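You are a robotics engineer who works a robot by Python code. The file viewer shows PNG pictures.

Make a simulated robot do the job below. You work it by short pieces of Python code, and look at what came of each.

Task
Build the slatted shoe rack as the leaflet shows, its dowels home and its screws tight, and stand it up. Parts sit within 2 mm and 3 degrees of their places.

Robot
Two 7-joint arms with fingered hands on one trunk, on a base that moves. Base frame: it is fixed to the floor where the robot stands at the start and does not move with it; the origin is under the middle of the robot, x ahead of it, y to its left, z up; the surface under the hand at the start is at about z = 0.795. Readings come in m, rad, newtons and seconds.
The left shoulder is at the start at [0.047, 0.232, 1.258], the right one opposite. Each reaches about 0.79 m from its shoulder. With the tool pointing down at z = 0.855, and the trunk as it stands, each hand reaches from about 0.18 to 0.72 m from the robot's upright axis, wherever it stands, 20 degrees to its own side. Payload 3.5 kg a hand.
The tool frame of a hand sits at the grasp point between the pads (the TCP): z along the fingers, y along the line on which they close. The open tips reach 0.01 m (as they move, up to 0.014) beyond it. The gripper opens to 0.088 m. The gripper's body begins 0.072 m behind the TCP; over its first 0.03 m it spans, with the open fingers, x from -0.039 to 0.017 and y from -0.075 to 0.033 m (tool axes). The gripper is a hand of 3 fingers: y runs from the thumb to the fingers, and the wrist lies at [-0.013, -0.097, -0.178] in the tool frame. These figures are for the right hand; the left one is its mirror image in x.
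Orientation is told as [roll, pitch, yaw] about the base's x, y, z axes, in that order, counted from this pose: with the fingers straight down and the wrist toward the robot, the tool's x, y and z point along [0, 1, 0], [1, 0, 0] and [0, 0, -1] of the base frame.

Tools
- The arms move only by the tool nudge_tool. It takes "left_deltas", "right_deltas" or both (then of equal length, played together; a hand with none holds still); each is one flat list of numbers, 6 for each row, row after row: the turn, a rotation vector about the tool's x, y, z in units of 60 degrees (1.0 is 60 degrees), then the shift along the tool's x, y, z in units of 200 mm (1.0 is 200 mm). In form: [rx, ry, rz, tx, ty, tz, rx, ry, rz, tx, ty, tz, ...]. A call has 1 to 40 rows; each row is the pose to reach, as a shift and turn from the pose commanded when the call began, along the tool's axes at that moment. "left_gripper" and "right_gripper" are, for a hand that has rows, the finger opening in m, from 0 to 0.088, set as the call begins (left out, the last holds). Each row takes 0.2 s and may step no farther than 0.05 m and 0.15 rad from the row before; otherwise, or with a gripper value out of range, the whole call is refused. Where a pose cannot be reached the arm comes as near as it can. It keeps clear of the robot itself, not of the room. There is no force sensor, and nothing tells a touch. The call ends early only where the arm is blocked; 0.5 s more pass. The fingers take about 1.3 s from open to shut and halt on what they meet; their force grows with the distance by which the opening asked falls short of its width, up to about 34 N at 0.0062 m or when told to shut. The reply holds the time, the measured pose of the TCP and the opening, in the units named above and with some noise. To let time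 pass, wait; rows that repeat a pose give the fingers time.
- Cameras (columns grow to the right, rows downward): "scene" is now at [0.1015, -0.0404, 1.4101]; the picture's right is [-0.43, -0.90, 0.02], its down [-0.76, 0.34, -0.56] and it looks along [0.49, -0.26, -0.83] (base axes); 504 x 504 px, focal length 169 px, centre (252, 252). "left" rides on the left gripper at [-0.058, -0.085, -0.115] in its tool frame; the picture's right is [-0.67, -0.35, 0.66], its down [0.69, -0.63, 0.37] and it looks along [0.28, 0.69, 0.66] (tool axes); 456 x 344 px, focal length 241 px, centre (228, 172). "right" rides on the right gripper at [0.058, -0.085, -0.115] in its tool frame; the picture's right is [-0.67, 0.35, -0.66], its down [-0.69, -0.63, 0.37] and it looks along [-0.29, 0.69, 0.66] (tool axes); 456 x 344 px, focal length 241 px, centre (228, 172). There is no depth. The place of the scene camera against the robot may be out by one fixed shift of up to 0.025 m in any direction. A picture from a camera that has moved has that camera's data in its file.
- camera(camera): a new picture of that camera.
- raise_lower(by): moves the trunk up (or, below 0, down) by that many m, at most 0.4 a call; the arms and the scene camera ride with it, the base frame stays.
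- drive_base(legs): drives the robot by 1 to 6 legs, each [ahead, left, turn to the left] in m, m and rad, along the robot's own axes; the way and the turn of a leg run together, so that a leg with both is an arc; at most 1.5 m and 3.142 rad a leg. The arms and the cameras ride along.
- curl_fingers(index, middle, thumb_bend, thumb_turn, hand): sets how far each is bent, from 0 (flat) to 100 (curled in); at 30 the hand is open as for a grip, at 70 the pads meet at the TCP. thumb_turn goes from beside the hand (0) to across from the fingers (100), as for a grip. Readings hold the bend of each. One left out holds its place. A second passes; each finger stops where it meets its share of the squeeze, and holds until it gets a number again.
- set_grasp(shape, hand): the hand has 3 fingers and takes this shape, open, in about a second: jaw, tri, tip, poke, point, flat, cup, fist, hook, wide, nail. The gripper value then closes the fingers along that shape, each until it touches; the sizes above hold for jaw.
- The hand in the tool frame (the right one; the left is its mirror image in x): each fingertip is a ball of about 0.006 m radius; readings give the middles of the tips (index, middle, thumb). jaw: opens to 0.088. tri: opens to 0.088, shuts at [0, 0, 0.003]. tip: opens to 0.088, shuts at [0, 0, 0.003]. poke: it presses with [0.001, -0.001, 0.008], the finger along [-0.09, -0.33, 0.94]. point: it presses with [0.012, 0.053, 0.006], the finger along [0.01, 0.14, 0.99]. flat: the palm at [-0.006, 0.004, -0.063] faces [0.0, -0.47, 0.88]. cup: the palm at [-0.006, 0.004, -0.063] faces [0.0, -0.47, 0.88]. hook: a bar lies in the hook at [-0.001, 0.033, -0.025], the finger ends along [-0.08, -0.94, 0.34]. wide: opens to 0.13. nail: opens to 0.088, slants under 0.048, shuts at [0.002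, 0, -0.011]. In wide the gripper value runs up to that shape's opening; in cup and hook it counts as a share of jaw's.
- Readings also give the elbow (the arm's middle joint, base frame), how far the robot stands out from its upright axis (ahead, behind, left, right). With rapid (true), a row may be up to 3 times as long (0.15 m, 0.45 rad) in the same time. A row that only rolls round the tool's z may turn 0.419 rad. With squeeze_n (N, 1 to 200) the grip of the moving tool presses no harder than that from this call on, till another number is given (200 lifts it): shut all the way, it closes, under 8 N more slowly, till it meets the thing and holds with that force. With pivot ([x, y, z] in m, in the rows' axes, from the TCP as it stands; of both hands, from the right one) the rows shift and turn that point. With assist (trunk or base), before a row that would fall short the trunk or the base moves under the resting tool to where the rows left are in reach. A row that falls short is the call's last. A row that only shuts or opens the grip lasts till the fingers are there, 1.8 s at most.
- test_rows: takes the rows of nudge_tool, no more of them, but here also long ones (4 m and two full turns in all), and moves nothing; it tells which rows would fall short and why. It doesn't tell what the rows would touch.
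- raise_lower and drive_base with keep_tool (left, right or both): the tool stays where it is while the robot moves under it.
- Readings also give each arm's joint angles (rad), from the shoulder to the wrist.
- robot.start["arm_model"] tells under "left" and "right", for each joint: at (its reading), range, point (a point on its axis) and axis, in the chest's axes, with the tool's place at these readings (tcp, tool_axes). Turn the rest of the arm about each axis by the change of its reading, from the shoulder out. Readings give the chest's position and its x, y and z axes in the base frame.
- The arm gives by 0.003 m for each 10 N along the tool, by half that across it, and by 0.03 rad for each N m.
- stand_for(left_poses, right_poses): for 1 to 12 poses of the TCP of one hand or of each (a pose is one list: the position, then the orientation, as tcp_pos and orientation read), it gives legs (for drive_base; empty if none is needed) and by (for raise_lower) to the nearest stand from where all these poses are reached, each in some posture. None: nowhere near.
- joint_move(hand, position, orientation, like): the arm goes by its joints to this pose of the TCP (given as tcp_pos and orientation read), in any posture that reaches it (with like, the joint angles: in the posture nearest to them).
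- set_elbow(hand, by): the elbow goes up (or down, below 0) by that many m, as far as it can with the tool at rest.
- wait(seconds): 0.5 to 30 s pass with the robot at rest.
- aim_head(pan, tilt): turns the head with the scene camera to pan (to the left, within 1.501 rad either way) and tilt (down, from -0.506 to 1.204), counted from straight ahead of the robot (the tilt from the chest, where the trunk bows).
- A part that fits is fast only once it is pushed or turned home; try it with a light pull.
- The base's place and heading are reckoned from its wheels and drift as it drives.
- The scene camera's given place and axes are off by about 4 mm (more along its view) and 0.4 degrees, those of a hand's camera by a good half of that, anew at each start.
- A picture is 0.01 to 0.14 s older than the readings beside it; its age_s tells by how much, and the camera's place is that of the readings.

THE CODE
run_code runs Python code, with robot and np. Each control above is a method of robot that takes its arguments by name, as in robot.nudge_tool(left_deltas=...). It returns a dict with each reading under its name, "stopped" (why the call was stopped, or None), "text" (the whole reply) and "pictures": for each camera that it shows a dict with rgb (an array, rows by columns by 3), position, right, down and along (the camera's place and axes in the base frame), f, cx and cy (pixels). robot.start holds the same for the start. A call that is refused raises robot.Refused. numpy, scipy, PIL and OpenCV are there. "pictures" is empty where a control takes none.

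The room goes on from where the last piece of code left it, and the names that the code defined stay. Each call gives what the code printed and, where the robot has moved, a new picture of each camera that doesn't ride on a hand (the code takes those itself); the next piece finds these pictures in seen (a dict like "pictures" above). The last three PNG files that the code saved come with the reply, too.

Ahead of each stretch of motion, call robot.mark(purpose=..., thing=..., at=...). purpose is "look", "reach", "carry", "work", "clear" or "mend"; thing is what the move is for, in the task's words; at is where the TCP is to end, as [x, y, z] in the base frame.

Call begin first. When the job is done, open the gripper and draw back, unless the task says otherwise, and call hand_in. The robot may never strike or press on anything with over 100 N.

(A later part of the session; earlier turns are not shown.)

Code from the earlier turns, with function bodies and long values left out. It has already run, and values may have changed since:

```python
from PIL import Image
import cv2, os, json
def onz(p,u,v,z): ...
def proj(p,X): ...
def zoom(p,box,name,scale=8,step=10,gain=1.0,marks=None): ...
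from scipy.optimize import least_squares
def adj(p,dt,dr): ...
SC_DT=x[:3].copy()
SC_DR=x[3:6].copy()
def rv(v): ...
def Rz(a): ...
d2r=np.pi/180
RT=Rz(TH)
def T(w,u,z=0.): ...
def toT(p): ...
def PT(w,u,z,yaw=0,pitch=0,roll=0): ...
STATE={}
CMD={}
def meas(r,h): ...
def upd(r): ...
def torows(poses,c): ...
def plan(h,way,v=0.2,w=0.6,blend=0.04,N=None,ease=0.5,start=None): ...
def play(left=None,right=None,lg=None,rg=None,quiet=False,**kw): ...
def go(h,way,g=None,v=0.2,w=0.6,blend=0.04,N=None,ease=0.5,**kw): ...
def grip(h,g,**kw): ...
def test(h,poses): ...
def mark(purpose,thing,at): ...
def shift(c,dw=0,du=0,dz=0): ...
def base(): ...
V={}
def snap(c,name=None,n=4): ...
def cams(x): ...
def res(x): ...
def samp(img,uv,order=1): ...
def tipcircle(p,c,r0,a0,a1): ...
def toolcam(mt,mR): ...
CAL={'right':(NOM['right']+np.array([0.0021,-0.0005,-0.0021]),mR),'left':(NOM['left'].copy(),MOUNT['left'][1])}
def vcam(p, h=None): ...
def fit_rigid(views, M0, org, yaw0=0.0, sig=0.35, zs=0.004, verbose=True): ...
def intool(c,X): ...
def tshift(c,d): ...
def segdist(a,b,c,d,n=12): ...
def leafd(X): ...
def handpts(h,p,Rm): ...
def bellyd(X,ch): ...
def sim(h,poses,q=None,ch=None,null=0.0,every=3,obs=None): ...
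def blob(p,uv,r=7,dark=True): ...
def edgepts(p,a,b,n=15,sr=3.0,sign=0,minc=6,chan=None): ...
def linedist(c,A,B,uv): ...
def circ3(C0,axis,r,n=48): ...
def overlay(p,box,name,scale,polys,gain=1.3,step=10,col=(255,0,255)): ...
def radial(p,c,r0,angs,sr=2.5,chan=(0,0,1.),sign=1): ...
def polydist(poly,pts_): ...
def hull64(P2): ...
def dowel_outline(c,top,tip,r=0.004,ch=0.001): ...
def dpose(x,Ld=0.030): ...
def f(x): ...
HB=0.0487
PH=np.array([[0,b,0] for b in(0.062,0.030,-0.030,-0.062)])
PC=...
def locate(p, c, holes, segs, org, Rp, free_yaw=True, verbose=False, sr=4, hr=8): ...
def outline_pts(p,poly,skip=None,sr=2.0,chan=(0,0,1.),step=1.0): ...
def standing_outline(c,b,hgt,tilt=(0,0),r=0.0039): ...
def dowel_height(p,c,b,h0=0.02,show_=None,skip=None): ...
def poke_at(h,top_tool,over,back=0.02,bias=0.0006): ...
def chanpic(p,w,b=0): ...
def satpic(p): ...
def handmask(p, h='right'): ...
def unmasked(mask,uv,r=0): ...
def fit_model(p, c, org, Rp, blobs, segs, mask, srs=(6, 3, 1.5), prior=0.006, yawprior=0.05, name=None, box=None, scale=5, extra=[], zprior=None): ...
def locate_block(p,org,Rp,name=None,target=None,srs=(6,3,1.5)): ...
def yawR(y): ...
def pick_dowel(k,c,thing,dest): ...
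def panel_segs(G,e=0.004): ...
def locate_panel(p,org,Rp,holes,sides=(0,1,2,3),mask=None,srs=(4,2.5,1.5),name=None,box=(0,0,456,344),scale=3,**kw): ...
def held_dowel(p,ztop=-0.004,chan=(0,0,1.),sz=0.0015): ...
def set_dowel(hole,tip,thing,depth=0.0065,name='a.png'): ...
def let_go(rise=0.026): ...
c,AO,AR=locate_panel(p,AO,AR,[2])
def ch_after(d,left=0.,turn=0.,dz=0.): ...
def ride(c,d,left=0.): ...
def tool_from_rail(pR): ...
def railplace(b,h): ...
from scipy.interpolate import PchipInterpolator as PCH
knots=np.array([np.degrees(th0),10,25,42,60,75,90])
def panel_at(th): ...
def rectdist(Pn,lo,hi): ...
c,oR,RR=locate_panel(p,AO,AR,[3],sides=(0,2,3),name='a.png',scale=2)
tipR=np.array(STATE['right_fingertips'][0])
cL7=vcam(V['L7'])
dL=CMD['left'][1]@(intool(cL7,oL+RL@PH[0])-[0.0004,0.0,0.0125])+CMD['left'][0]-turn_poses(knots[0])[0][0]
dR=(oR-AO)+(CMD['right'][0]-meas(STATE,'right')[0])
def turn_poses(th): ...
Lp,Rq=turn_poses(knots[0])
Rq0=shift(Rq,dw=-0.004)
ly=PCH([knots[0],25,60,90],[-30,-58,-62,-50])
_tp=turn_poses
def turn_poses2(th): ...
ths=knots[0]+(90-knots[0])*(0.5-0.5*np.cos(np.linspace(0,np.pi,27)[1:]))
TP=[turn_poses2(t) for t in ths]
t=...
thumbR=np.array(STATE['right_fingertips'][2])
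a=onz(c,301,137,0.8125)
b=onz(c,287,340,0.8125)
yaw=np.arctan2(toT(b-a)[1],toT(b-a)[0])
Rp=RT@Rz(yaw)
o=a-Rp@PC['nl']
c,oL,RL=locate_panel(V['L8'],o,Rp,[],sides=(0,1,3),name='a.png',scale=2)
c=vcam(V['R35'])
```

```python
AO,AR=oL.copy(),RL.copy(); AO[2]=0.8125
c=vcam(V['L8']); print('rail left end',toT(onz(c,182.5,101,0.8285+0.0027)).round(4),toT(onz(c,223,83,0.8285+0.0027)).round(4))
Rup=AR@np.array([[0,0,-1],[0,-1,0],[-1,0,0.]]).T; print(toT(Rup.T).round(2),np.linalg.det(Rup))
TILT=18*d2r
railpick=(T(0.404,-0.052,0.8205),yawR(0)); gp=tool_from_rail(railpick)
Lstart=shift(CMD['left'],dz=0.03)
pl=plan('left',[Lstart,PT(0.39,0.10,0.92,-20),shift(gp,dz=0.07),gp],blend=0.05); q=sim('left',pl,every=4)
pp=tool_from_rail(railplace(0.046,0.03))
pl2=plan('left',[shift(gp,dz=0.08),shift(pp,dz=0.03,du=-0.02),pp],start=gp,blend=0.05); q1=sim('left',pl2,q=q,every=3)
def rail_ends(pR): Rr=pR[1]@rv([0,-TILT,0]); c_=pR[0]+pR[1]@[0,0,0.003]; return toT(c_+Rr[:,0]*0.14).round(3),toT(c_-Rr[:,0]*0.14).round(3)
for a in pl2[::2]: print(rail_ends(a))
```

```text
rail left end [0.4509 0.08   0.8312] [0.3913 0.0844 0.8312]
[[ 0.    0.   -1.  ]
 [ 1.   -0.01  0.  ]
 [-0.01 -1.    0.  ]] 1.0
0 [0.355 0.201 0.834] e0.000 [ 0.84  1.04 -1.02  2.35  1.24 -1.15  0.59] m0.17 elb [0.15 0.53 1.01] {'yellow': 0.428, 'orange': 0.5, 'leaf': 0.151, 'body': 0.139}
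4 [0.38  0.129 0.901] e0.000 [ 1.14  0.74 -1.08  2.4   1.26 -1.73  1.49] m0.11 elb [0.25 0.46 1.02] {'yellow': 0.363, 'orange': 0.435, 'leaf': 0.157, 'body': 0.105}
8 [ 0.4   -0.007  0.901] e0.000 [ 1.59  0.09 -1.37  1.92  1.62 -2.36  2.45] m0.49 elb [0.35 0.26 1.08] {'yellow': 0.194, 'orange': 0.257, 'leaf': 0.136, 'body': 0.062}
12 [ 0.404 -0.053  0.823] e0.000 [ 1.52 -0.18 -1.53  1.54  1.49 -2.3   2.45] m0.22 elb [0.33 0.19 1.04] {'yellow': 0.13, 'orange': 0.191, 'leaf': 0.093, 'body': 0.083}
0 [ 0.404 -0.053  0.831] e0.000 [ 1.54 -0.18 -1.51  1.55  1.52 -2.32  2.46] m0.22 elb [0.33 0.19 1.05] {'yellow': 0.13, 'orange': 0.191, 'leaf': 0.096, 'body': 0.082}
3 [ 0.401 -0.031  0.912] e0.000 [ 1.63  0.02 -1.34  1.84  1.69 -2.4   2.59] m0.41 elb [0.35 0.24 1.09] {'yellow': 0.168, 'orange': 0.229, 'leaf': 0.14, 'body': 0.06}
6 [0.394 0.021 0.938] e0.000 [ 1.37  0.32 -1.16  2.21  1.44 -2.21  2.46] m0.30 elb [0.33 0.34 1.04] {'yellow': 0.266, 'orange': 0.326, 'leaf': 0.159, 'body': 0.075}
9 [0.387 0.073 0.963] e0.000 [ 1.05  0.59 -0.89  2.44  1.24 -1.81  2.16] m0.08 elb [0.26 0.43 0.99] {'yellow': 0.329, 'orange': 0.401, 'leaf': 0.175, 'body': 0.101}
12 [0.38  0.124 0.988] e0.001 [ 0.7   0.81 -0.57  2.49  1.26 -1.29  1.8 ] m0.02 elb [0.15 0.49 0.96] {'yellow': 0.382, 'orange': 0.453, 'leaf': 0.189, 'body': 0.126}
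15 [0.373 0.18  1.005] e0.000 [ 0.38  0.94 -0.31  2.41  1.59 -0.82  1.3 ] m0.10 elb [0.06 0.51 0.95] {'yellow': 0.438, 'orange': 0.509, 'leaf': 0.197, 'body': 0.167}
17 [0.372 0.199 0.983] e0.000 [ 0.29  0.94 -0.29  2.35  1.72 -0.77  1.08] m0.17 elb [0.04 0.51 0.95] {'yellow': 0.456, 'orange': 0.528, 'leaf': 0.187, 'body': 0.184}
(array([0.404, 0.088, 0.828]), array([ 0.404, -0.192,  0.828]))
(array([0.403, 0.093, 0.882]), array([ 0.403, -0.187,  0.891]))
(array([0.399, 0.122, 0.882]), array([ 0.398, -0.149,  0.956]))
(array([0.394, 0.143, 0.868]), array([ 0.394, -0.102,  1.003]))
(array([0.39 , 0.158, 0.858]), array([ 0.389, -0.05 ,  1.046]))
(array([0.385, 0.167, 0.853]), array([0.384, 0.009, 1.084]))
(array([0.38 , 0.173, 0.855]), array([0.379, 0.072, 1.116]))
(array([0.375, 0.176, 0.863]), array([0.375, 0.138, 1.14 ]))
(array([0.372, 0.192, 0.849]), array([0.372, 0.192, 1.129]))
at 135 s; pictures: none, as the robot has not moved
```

```python
mark('clear','first side panel',shift(CMD['left'],dz=0.04)[0])
railpick=(T(0.412,-0.052,0.8205),yawR(-3)); gp=tool_from_rail(railpick)
cl=CMD['left']; cr=CMD['right']
pl=[cl]*2+plan('left',[shift(cl,dz=0.035),PT(0.385,0.17,0.90,-40)],v=0.1,blend=0.015)
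pr=plan('right',[shift(cr,du=-0.012,dz=0.05,dw=-0.005),PT(0.50,-0.03,0.915,45),PT(0.53,-0.20,0.94,35),PT(0.58,-0.29,0.98,30)],v=0.17,blend=0.04)
sim('right',pr,every=4)
play(left=pl,right=pr,lg=0.02,squeeze_n=200)
r=upd(robot.set_grasp(shape='tri',hand='right')); print(STATE['right_fingertips'],STATE['right_bend'])
p=snap('left','L9'); zoom(p,(100,0,456,300),'a.png',3,20,1.2)
p=snap('scene','S4'); zoom(p,(180,190,400,320),'b.png',6,20,1.1)
```

```text
0 [0.481 0.131 0.819] e0.000 [ 1.69  0.8  -1.88  1.9   1.08 -0.46  0.86] m0.62 elb [ 0.49 -0.2   1.16] {'yellow': 0.126, 'orange': 0.148, 'leaf': 0.037, 'body': 0.224}
4 [0.487 0.055 0.885] e0.000 [ 1.75  1.12 -1.83  2.22  1.05 -0.7   1.19] m0.30 elb [ 0.47 -0.29  1.2 ] {'yellow': 0.134, 'orange': 0.132, 'leaf': 0.066, 'body': 0.192}
8 [ 0.505 -0.061  0.919] e0.000 [ 1.76  1.54 -1.85  2.43  1.06 -0.86  1.39] m0.09 elb [ 0.4  -0.39  1.22] {'yellow': 0.107, 'orange': 0.112, 'leaf': 0.061, 'body': 0.188}
12 [ 0.529 -0.188  0.939] e0.000 [ 1.79  1.98 -1.93  2.36  1.38 -0.7   0.8 ] m0.15 elb [ 0.29 -0.46  1.23] {'yellow': 0.078, 'orange': 0.079, 'leaf': 0.051, 'body': 0.24}
16 [ 0.577 -0.285  0.978] e0.000 [ 1.84  2.11 -1.88  2.08  1.9  -0.78  0.27] m0.43 elb [ 0.25 -0.47  1.22] {'yellow': 0.096, 'orange': 0.094, 'leaf': 0.105, 'body': 0.32}
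17 [ 0.58 -0.29  0.98] e0.000 [ 1.84  2.11 -1.88  2.06  1.92 -0.79  0.24] m0.45 elb [ 0.25 -0.47  1.22] {'yellow': 0.099, 'orange': 0.096, 'leaf': 0.11, 'body': 0.325}
left t=140.0 T [0.3838 0.1687 0.901 ] rpy [ -0.   -0.4 -40.3] dev mm [-1.2 -1.3  1. ] deg [-0.26 -0.31 -0.3 ] grip 0.0229 elb [0.21 0.51 1.04] q [ 1.07  0.94 -1.    2.39  1.33 -1.4   1.02] 
right t=140.0 T [ 0.5782 -0.2885  0.9789] rpy [-0.2 -0.1 29.9] dev mm [-1.8  1.5 -1.1] deg [-0.14 -0.21 -0.11] grip 0.0 elb [ 0.25 -0.47  1.22] q [ 1.77  2.12 -1.81  2.08  1.92 -0.78  0.26] 
[[0.0013, 0.0462, 0.0028], [-0.009, 0.0423, 0.0045], [0.0268, 0.0373, -0.0291]] [33.0, 36.0, 0.0, 0.0]
at 145 s; pictures: scene, a.png, b.png
```

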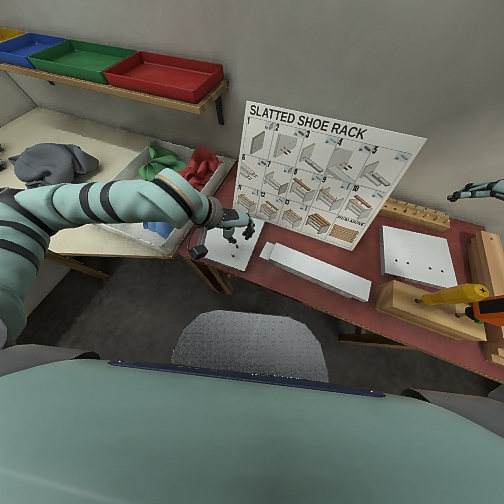

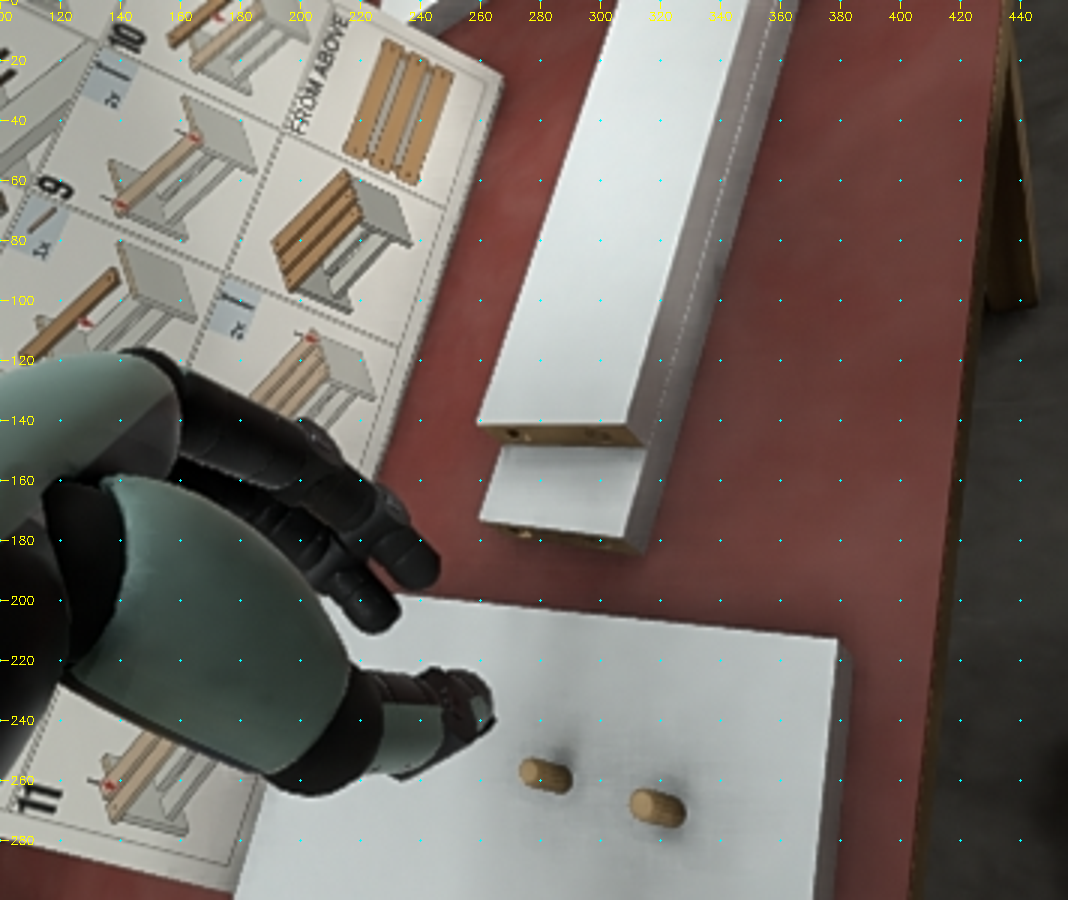

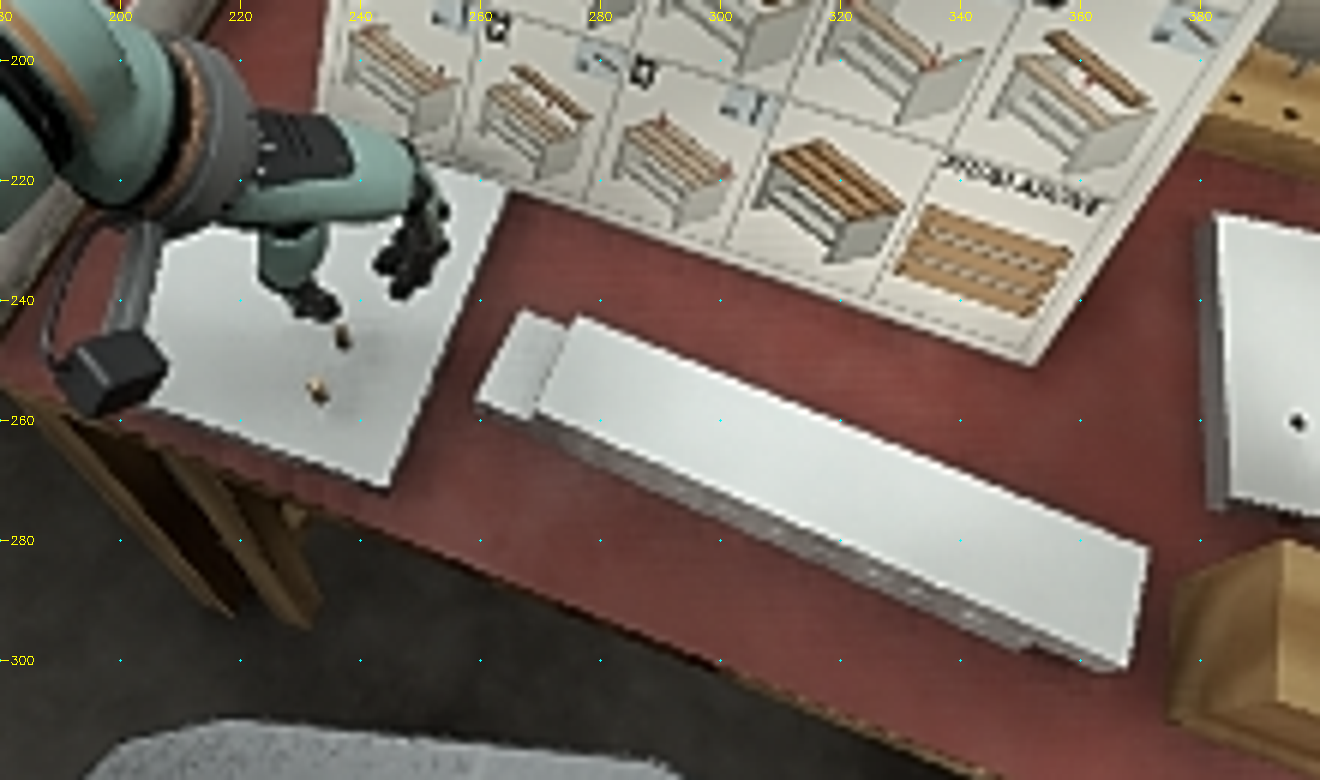

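```python
r=upd(robot.wait(seconds=0.5)); print(STATE['right_fingertips'],STATE['right_bend'],STATE['right_shape'],STATE['right_grip_width'])
p=snap('right'); zoom(p,(120,40,456,344),'a.png',3,40,1.5)
p=snap('scene'); zoom(p,(430,165,504,225),'b.png',10,20,1.3)
```

```text
[[0.0017, 0.0585, -0.0019], [-0.0075, 0.0511, 0.0033], [0.0134, 0.0385, -0.028]] [22.0, 29.0, 0.0, 0.0] tri 0.0373
at 151 s; pictures: scene, a.png, b.png
```

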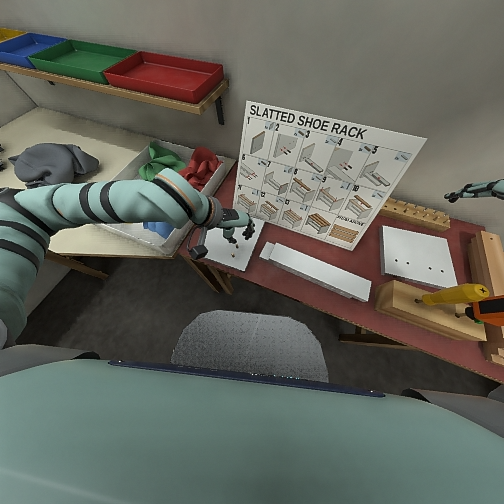

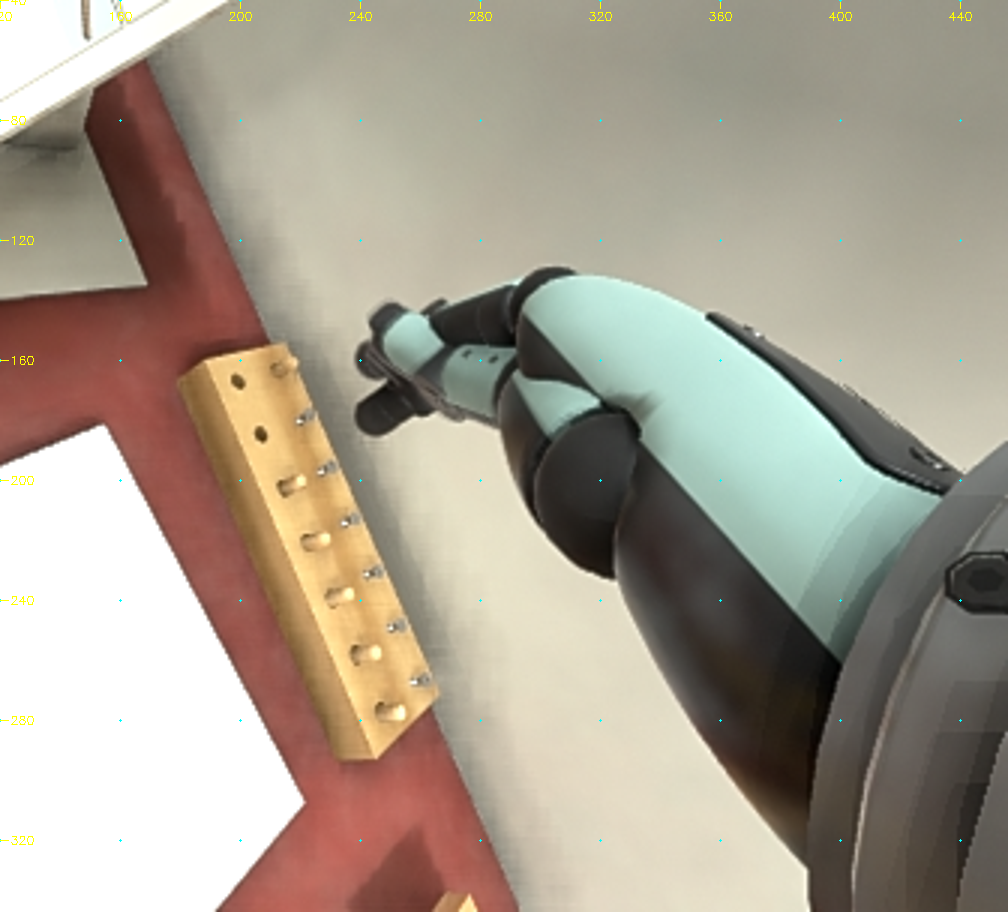

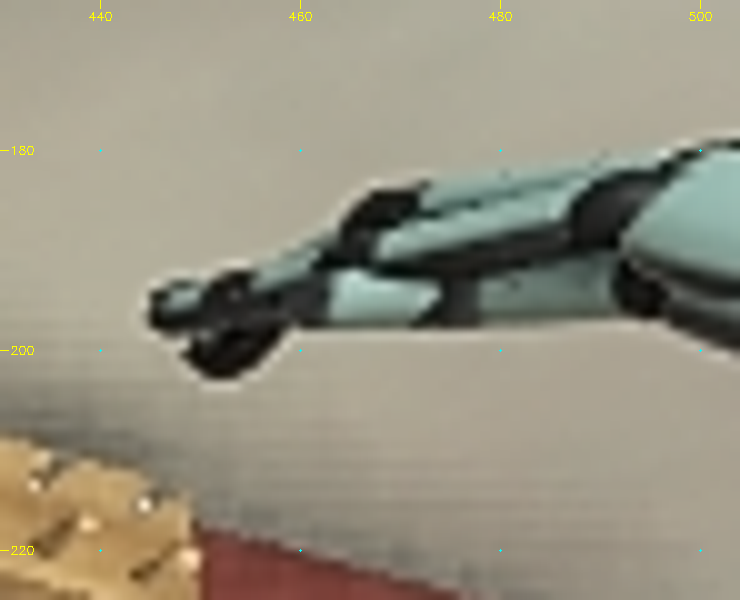

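```python
mark('mend','right thumb',CMD['right'][0])
r=upd(robot.curl_fingers(hand='right',index=0,middle=0,thumb_bend=30,thumb_turn=100)); print(r['stopped'],STATE['clock'],STATE['right_fingertips'],STATE['right_bend'])
r=upd(robot.wait(seconds=0.5)); print(STATE['clock'],STATE['right_fingertips'],STATE['right_bend'])
p=snap('right',n=1); zoom(p,(120,40,456,344),'a.png',2,40,1.2);
```

```text
None 152.4 [[0.0097, 0.0803, -0.0203], [-0.0097, 0.0886, -0.0164], [0.0491, -0.0066, -0.0073]] [0.0, 1.0, 32.0, 53.0]
152.9 [[0.0097, 0.0803, -0.0203], [-0.0097, 0.0886, -0.0164], [0.0272, -0.0475, -0.0008]] [0.0, 1.0, 32.0, 76.0]
at 153 s; pictures: scene, a.png
```

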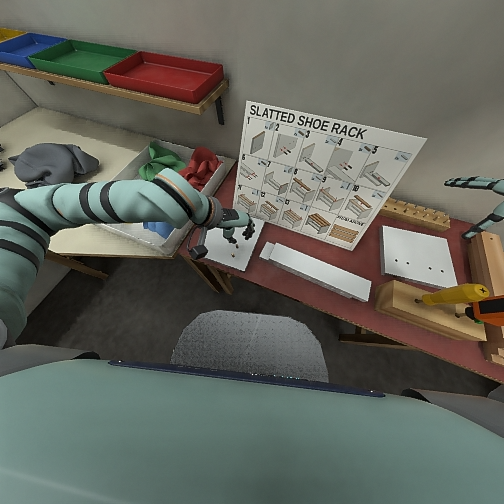

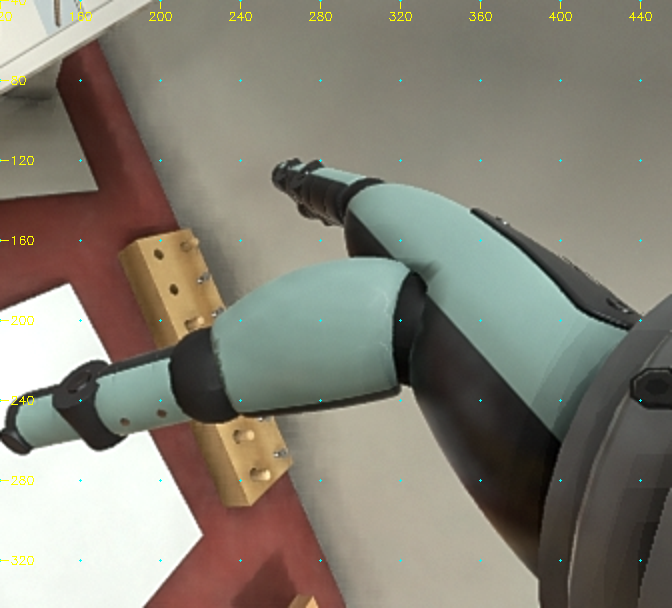

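```python
r=upd(robot.wait(seconds=0.7)); print(STATE['clock'],STATE['right_fingertips'],STATE['right_bend'])
r=upd(robot.set_grasp(shape='tri',hand='right')); print(STATE['clock'],STATE['right_fingertips'],STATE['right_bend'])
p=V['L9']; c,o9,R9=locate_panel(p,AO,AR,[],sides=(0,1,2))
zt=o9[2]+0.016
E={'far':edgepts(p,(260.5,136),(301,5)),'near':edgepts(p,(309.5,136),(345.5,5)),'end':edgepts(p,(262,141),(305,141))}
for k,e in E.items():
    X=np.array([toT(onz(c,*a,zt)) for a in e]); j=0 if k!='end' else 1; pf=np.polyfit(X[:,1-j],X[:,j],1); print(k,len(e),X.mean(0).round(4),np.degrees(pf[0]).round(2),np.polyval(pf,-0.05).round(4))
print('lower',toT(onz(c,260,173.5,zt-0.016)).round(4),toT(onz(c,308.5,179,zt-0.016)).round(4))
cs=adj(V['S4'],SC_DT,SC_DR); print([toT(onz(cs,180+u/6,190+v/6,0.827)).round(4) for u,v in[(579,315),(536,409),(1150,548),(1127,665)]],toT(onz(cs,180+388/6,190+487/6,0.811)).round(4))
```

```text
153.6 [[0.0097, 0.0803, -0.0203], [-0.0097, 0.0886, -0.0164], [0.0007, -0.0506, 0.0006]] [0.0, 1.0, 32.0, 100.0]
154.5 [[0.0072, 0.0492, 0.0029], [-0.0071, 0.0494, 0.0036], [0.0, -0.0501, 0.0002]] [31.0, 30.0, 35.0, 98.0]
 fit [0.4201 0.1955 0.8129] yaw 92.35 sd mm [1.97 5.85 5.89] blobs [] edges [(24, 0.0)]
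far 13 [ 0.446  -0.0012  0.8289] 3.25 0.4433
near 15 [0.3869 0.0044 0.8289] 3.31 0.3838
end 15 [0.4191 0.0811 0.8289] -3.31 0.1082
lower [0.4501 0.1108 0.8129] [0.3917 0.1139 0.8129]
[array([0.4436, 0.0852, 0.827 ]), array([0.386 , 0.0877, 0.827 ]), array([ 0.4255, -0.1942,  0.827 ]), array([ 0.3678, -0.1901,  0.827 ])] [0.3268 0.1418 0.811 ]
at 155 s; pictures: scene
```

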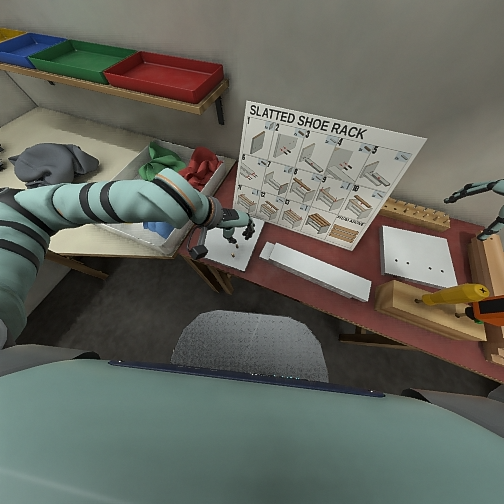

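```python
LIB5=r'''
def handmask(p,h=None):
    h=h or p['cam']; a=p['rgb']; teal=(a[...,1]>a[...,0]*(1.10 if h=='right' else 1.14))&(a[...,1]>25); mx=a.max(2); dark=(mx<62)&(mx-a.min(2)<11)
    geo=np.zeros(a.shape[:2],np.uint8); tc=toolcam(*CAL[h]); fl=(lambda u:u) if h=='right' else (lambda u:456-u)
    poly=np.array([[fl(u),v] for u,v in[(285,128),(320,122),(456,175),(456,344),(385,344),(325,245),(250,282),(225,268),(228,222),(245,185)]]); cv2.fillPoly(geo,[poly.astype(np.int32)],1)
    for i,(b0,w_) in enumerate([((300,145),34),((300,160),34),((250,245),50)]):
        t=proj(tc,p['tips'][i]); cv2.line(geo,tuple(int(x) for x in t),(int(fl(b0[0])),b0[1]),1,w_)
    m=cv2.morphologyEx((teal|dark).astype(np.uint8),cv2.MORPH_CLOSE,np.ones((5,5),np.uint8))&cv2.dilate(geo,np.ones((9,9),np.uint8))
    core=cv2.erode(geo,np.ones((21,21),np.uint8))
    return cv2.dilate(m|core,np.ones((5,5),np.uint8))>0
RL_,RW,RTH=0.280,0.060,0.016
def rail_segs(G,z=-RTH/2,e=0.004):
    a,b=RL_/2,RW/2
    return [([-a+e,b,z],[a-e,b,z],G,0),([-a+e,-b,z],[a-e,-b,z],G,0),([a,-b+e,z],[a,b-e,z],G,0),([-a,-b+e,z],[-a,b-e,z],G,0)]
'''
open('lib5.py','w').write(LIB5); exec(LIB5)
c,o9,R9=locate_panel(V['L9'],AO,AR,[],sides=(0,1,2))
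railpick=(T(0.411,-0.057,0.8205),yawR(-3.3)); gp=tool_from_rail(railpick)
mark('reach','first rail',gp[0])
pl=plan('left',[PT(0.41,0.06,0.905,-15),shift(gp,dz=0.05)],v=0.15,blend=0.05); test('left',pl)
play(left=pl,lg=0.084); print(STATE['left_fingertips'])
p=snap('left','L10'); c=vcam(p); G=chanpic(p,(0,0.5,0.5)); m=handmask(p)
ro,rR=fit_model(p,c,railpick[0],railpick[1],[],rail_segs(G),m,name='a.png',box=(0,0,456,344),scale=3,zprior=0.004)
print(intool(c,ro).round(4))
```

```text
fit [0.4201 0.1955 0.8129] yaw 92.35 sd mm [1.97 5.85 5.89] blobs [] edges [(24, 0.0)]
every row is in reach
left fingertips at the last pose, as now bent (base frame): [[0.389, -0.187, 0.869], [0.393, -0.173, 0.874], [0.361, -0.17, 0.872]]
left t=157.9 T [ 0.4094 -0.0592  0.8741] rpy [17.9 -0.1 -3.2] dev mm [-1.6 -1.3  0.7] deg [-0.13 -0.05  0.07] grip 0.0802 elb [0.35 0.19 1.1 ] q [ 1.72 -0.13 -1.48  1.62  1.63 -2.25  2.43] 
[[-0.0073, 0.0461, 0.0029], [0.0072, 0.048, 0.0029], [0.0003, -0.0479, 0.0027]]
 fit [ 0.4108 -0.0563  0.8231] yaw 0.00 sd mm [0.11 0.09 0.13] blobs [] edges [(21, -0.0), (24, 0.0), (22, -0.0)]
[-0.0128  0.0011  0.0495]
at 160 s; pictures: scene, a.png
```

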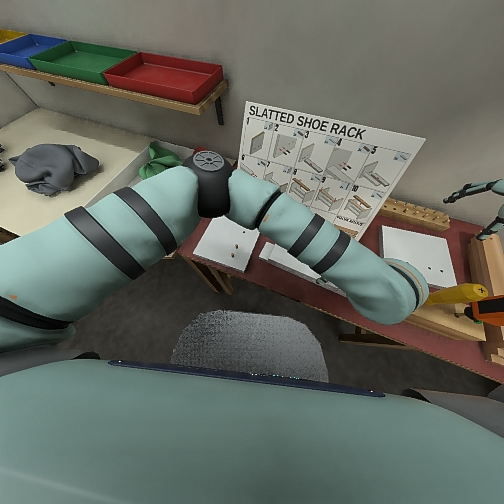

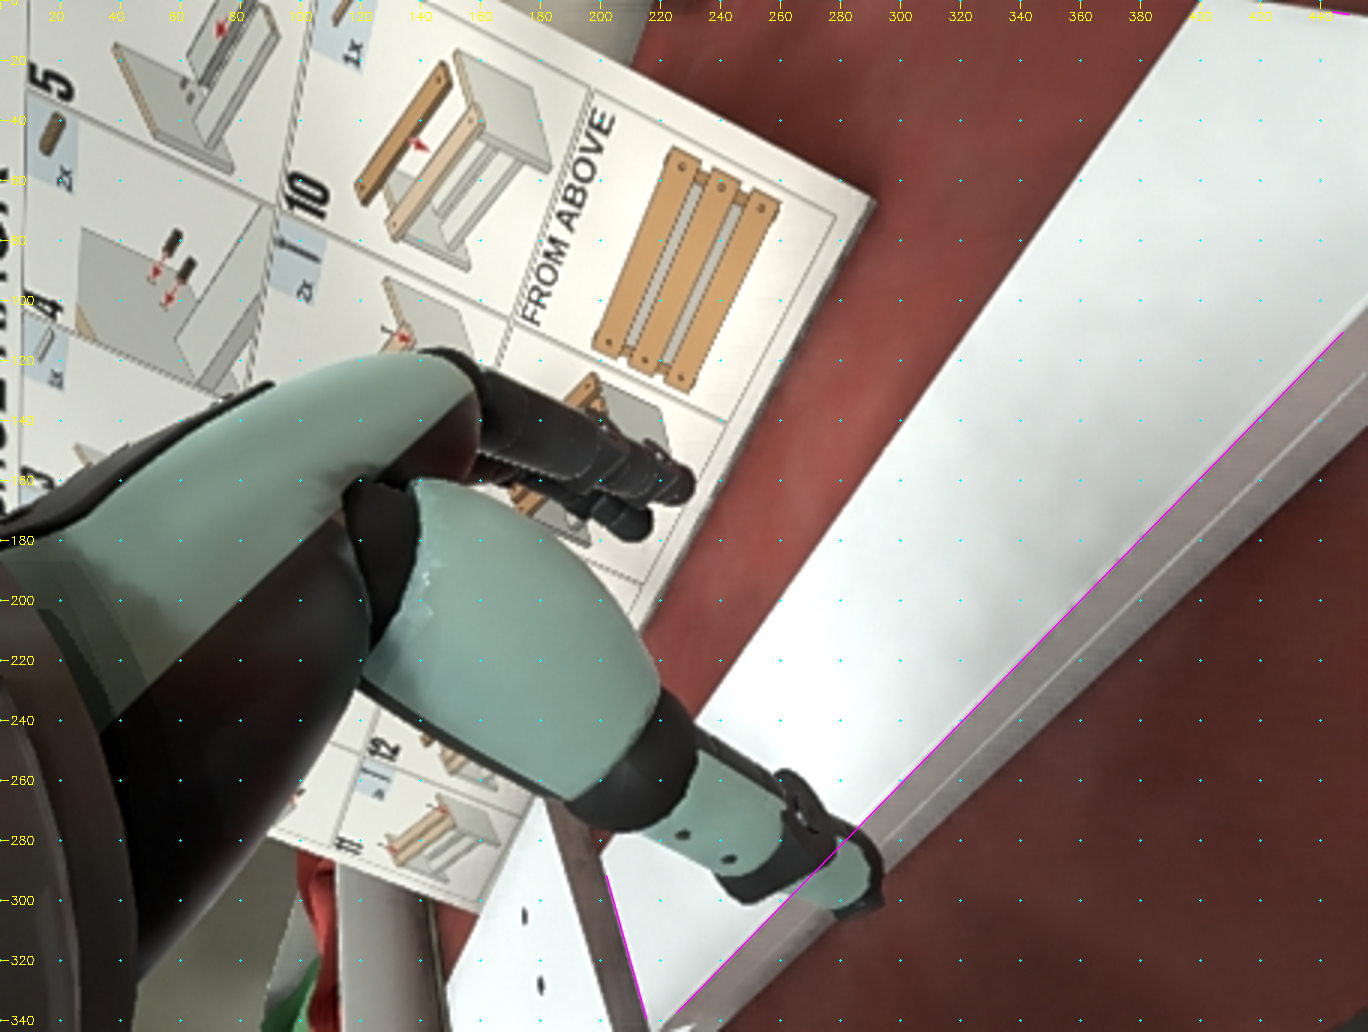

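```python
p=V['L10']; c=vcam(p); zt=ro[2]+0.008
E={'far':edgepts(p,(238,231),(395,5),sr=4),'near':edgepts(p,(300,260),(450,108),sr=4),'endL':edgepts(p,(202,292),(215,338),sr=3),'endR':edgepts(p,(440,3.6),(452,4.5),sr=2,n=6)}
for k,e in E.items():
    X=np.array([rR.T@(onz(c,*a,zt)-ro) for a in e]); print(k,len(e),X.mean(0).round(4) if len(e) else '',X.std(0).round(4) if len(e) else '')
p=V['L9']; c=vcam(p)
print([toT(onz(c,*a,0.8135)).round(4) for a in[(379,212.7),(371,300),(240,199),(179,295),(286.3,259.8),(323.5,270.7)]],[toT(AO+AR@PC[k]).round(4) for k in PC])
m=handmask(p); Image.fromarray(np.hstack([(np.clip(p['rgb'],0,255)*(1-0.6*m[...,None])).astype(np.uint8),(np.clip(V['L10']['rgb'],0,255)*(1-0.6*handmask(V['L10'])[...,None])).astype(np.uint8)])).save('a.png')
```

```text
far 15 [-0.0577  0.0282 -0.008 ] [0.0569 0.0001 0.    ]
near 15 [-0.0544 -0.03   -0.008 ] [0.0343 0.0001 0.    ]
endL 15 [ 0.14   -0.0024 -0.008 ] [0.0001 0.0136 0.    ]
endR 6 [-0.14    0.0043 -0.008 ] [0.     0.0019 0.    ]
[array([0.3313, 0.1368, 0.8135]), array([0.3286, 0.1962, 0.8135]), array([0.4678, 0.1428, 0.8135]), array([0.5183, 0.2658, 0.8135]), array([0.3951, 0.1894, 0.8135]), array([0.3624, 0.1881, 0.8135])] [array([0.3227, 0.148 , 0.8125]), array([0.5127, 0.1455, 0.8125]), array([0.3249, 0.318 , 0.8125]), array([0.5149, 0.3155, 0.8125])]
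at 160 s; pictures: a.png
```

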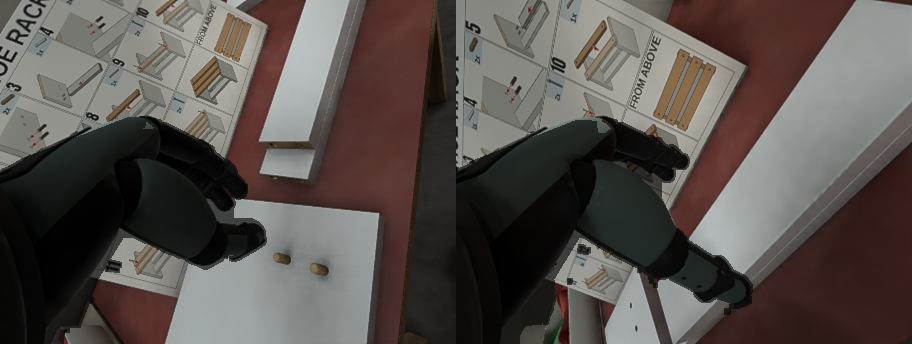

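```python
RW=0.058
Rp=RT@Rz(92.5*d2r); c,o9,R9=locate_panel(V['L9'],T(0.3313,0.1368,0.8135)-Rp@PC['nl'],Rp,[],sides=(0,1,2,3)); AO,AR=o9.copy(),R9.copy()
p=V['L10']; c=vcam(p); ro,rR=fit_model(p,c,ro,rR,[],rail_segs(chanpic(p,(0,0.5,0.5))),handmask(p))
def to_cmd(c,X,h): return CMD[h][0]+(X-c['tool'][0])
tgt=tool_from_rail((to_cmd(c,ro,'left')+[0,0,-0.0005],rR))
go('left',[shift(tgt,dz=0.02),tgt],v=0.07,blend=0.01)
grip('left',0.0,squeeze_n=25); print(STATE['left_fingertips'],STATE['left_bend'])
p=snap('left','L11'); zoom(p,(0,0,456,344),'a.png',3,20,1.1);
```

```text
fit [0.4235 0.1901 0.8153] yaw 92.31 sd mm [0.11 0.24 0.36] blobs [] edges [(24, 0.0), (24, -0.0), (24, 0.0)]
 fit [ 0.4096 -0.0568  0.8234] yaw 0.00 sd mm [0.4  0.57 0.35] blobs [] edges [(24, 0.0), (21, 0.0), (24, -0.0)]
left t=163.3 T [ 0.4118 -0.057   0.8246] rpy [17.8 -0.1 -3.5] dev mm [ 0.7 -0.6 -0.4] deg [-0.19 -0.1  -0.23] grip 0.0802 elb [0.34 0.18 1.07] q [ 1.65 -0.16 -1.58  1.56  1.49 -2.12  2.38] 
left t=165.5 T [ 0.4119 -0.0571  0.825 ] rpy [17.8  0.  -3.3] dev mm [ 0.8 -0.6 -0. ] deg [-0.24  0.01 -0.06] grip 0.0538 elb [0.34 0.18 1.07] q [ 1.65 -0.16 -1.58  1.56  1.49 -2.12  2.38] 
[[-0.0067, 0.0361, 0.0059], [0.0069, 0.035, 0.0032], [-0.0004, -0.03, 0.0038]] [40.0, 44.0, 51.0, 99.0]
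at 167 s; pictures: scene, a.png
```

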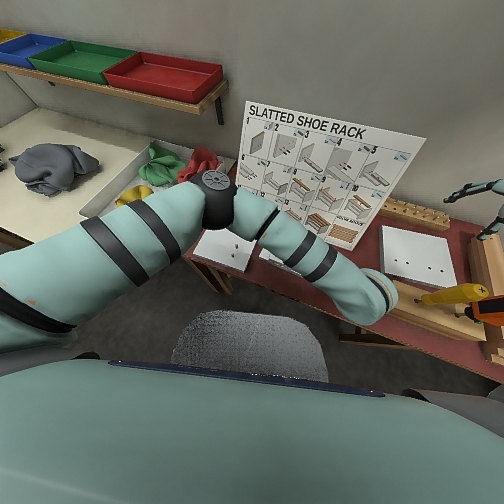

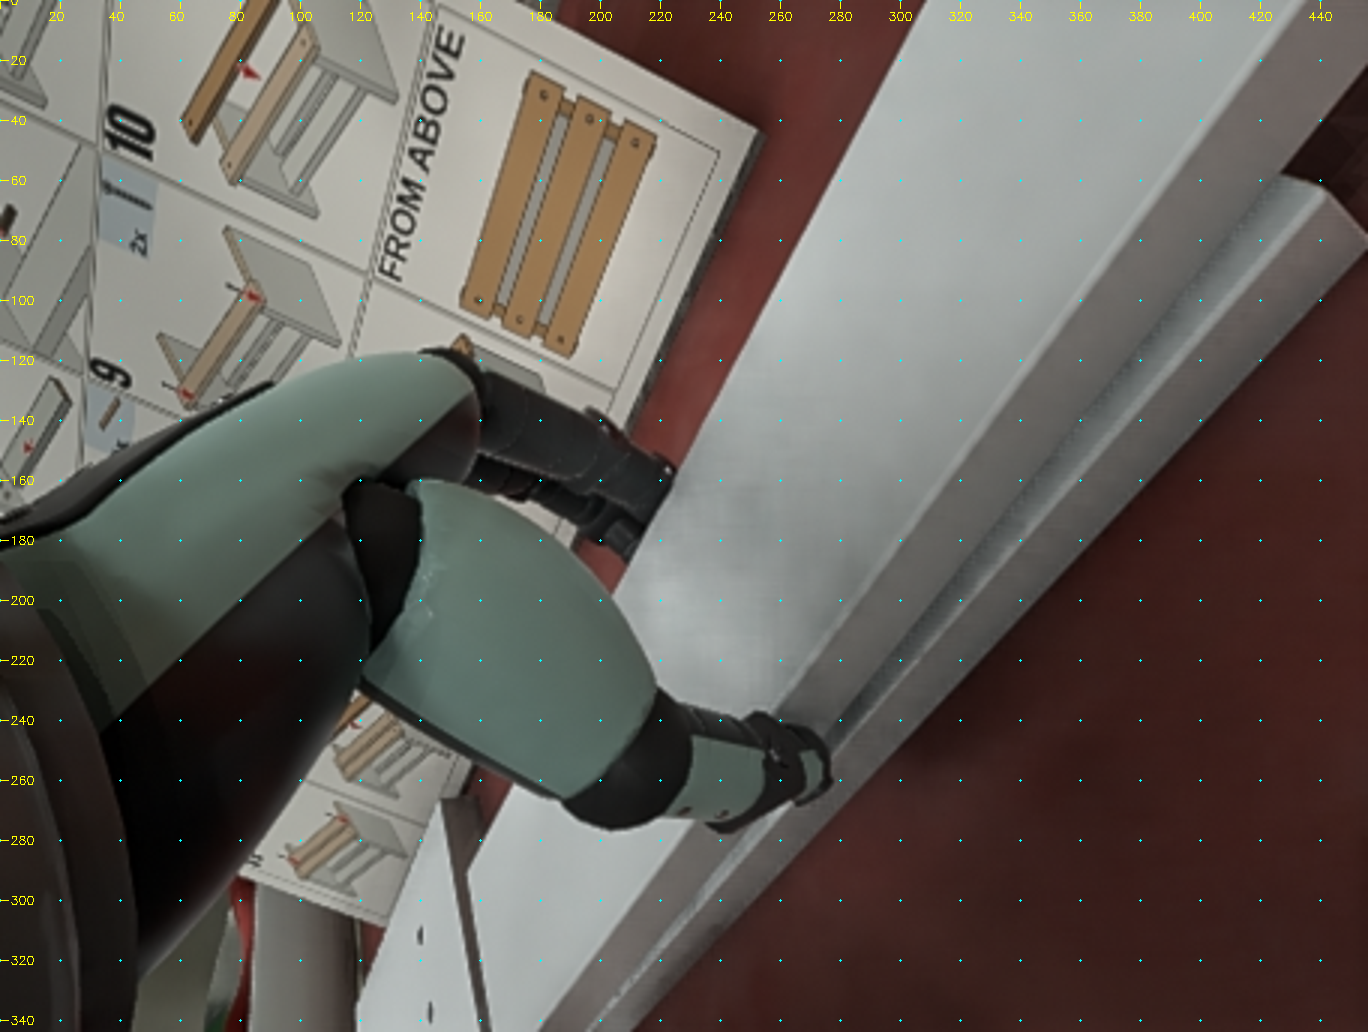

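```python
LIB5+=r'''
def fit6(p,c,org,Rp,segs,mask,blobs=[],srs=(7,4,2,1.5),pp=(0.005,0.005,0.005),pr=(0.05,0.05,0.05),name=None,box=(0,0,456,344),scale=3,more=[],gain=1.2):
    # full pose of a model; priors pp, pr in the model's own axes; more: further (p,c,segs,mask,blobs)
    x=np.zeros(6); W=lambda X,x: org+Rp@x[:3]+np.asarray(X)@(Rp@rv(x[3:])).T
    views=[(p,c,segs,mask,blobs)]+list(more)
    for sr in srs:
        Es=[];Hs=[]
        for p_,c_,sg_,m_,bl_ in views:
            for A,B,pic,sg in sg_:
                Ps=np.linspace(A,B,61); uv=proj(c_,W(Ps,x)); ok=unmasked(m_,uv,3)&((W(Ps,x)-c_['position'])@c_['along']>0.02)
                if ok.sum()<3: continue
                i=np.where(ok)[0]; e=edgepts(pic,uv[i[0]],uv[i[-1]],30,sr,sg,minc=3)
                if len(e): e=e[unmasked(m_,e,3)]
                if len(e)>2: Es.append((c_,Ps[i[0]],Ps[i[-1]],e))
            for X,pic,rad,sg in bl_:
                uv=proj(c_,W(X,x)); rp=rad*c_['f']/((W(X,x)-c_['position'])@c_['along'])
                if unmasked(m_,uv,rp)[0]:
                    b,ra=blob(pic,uv,rp+2.2+(sr-1.5)*0.5)
                    if np.all(np.isfinite(b)) and np.linalg.norm(b-uv)<sr+2 and 0.4*rp<ra<1.3*rp: Hs.append((c_,X,b,sg))
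        def f(x): return np.concatenate([linedist(c_,W(A,x),W(B,x),e)/0.7 for c_,A,B,e in Es]+[(proj(c_,W(X,x))-uv)/sg for c_,X,uv,sg in Hs]+[x[:3]/pp,x[3:]/pr])
        s=least_squares(f,x,loss='cauchy' if sr<3 else 'soft_l1',f_scale=1.5,x_scale=[1e-3]*3+[1e-2]*3); x=s.x
    sd=np.sqrt(np.diag(np.linalg.inv(s.jac.T@s.jac)))
    print(' fit6 d mm',(x[:3]*1e3).round(1),'deg',np.degrees(x[3:]).round(2),'sd',(sd[:3]*1e3).round(1),np.degrees(sd[3:]).round(2),'edges',[(len(e),round(float(np.median(linedist(c_,W(A,x),W(B,x),e))),1)) for c_,A,B,e in Es],'blobs',[np.round(proj(c_,W(X,x))-uv,1).tolist() for c_,X,uv,sg in Hs])
    if name: overlay(p,box,name,scale,[proj(c,W(np.array([A,B]),x)) for c_,A,B,e in Es if c_ is c]+[uv for c_,X,uv,sg in Hs if c_ is c],gain=gain,step=20)
    return org+Rp@x[:3],Rp@rv(x[3:])
'''
open('lib5.py','w').write(LIB5); exec(LIB5)
mark('carry','first rail',railplace(0.046,0.0)[0])
go('left',[shift(CMD['left'],dz=0.06)],v=0.07); print(STATE['left_fingertips'])
p=snap('left','L12',6); zoom(p,(140,200,300,344),'b.png',7,10,1.3); zoom(p,(0,0,456,344),'a.png',2,40,1.1);
```

```text
left t=169.4 T [ 0.4105 -0.0567  0.8856] rpy [17.6 -0.1 -3.4] dev mm [-0.6 -0.2  0.6] deg [-0.36 -0.09 -0.12] grip 0.0519 elb [0.35 0.18 1.13] q [ 1.84 -0.1  -1.51  1.65  1.68 -2.15  2.43] 
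[[-0.0078, 0.0366, 0.0049], [0.0069, 0.035, 0.0032], [-0.0011, -0.0281, 0.0026]]
at 172 s; pictures: scene, b.png, a.png
```

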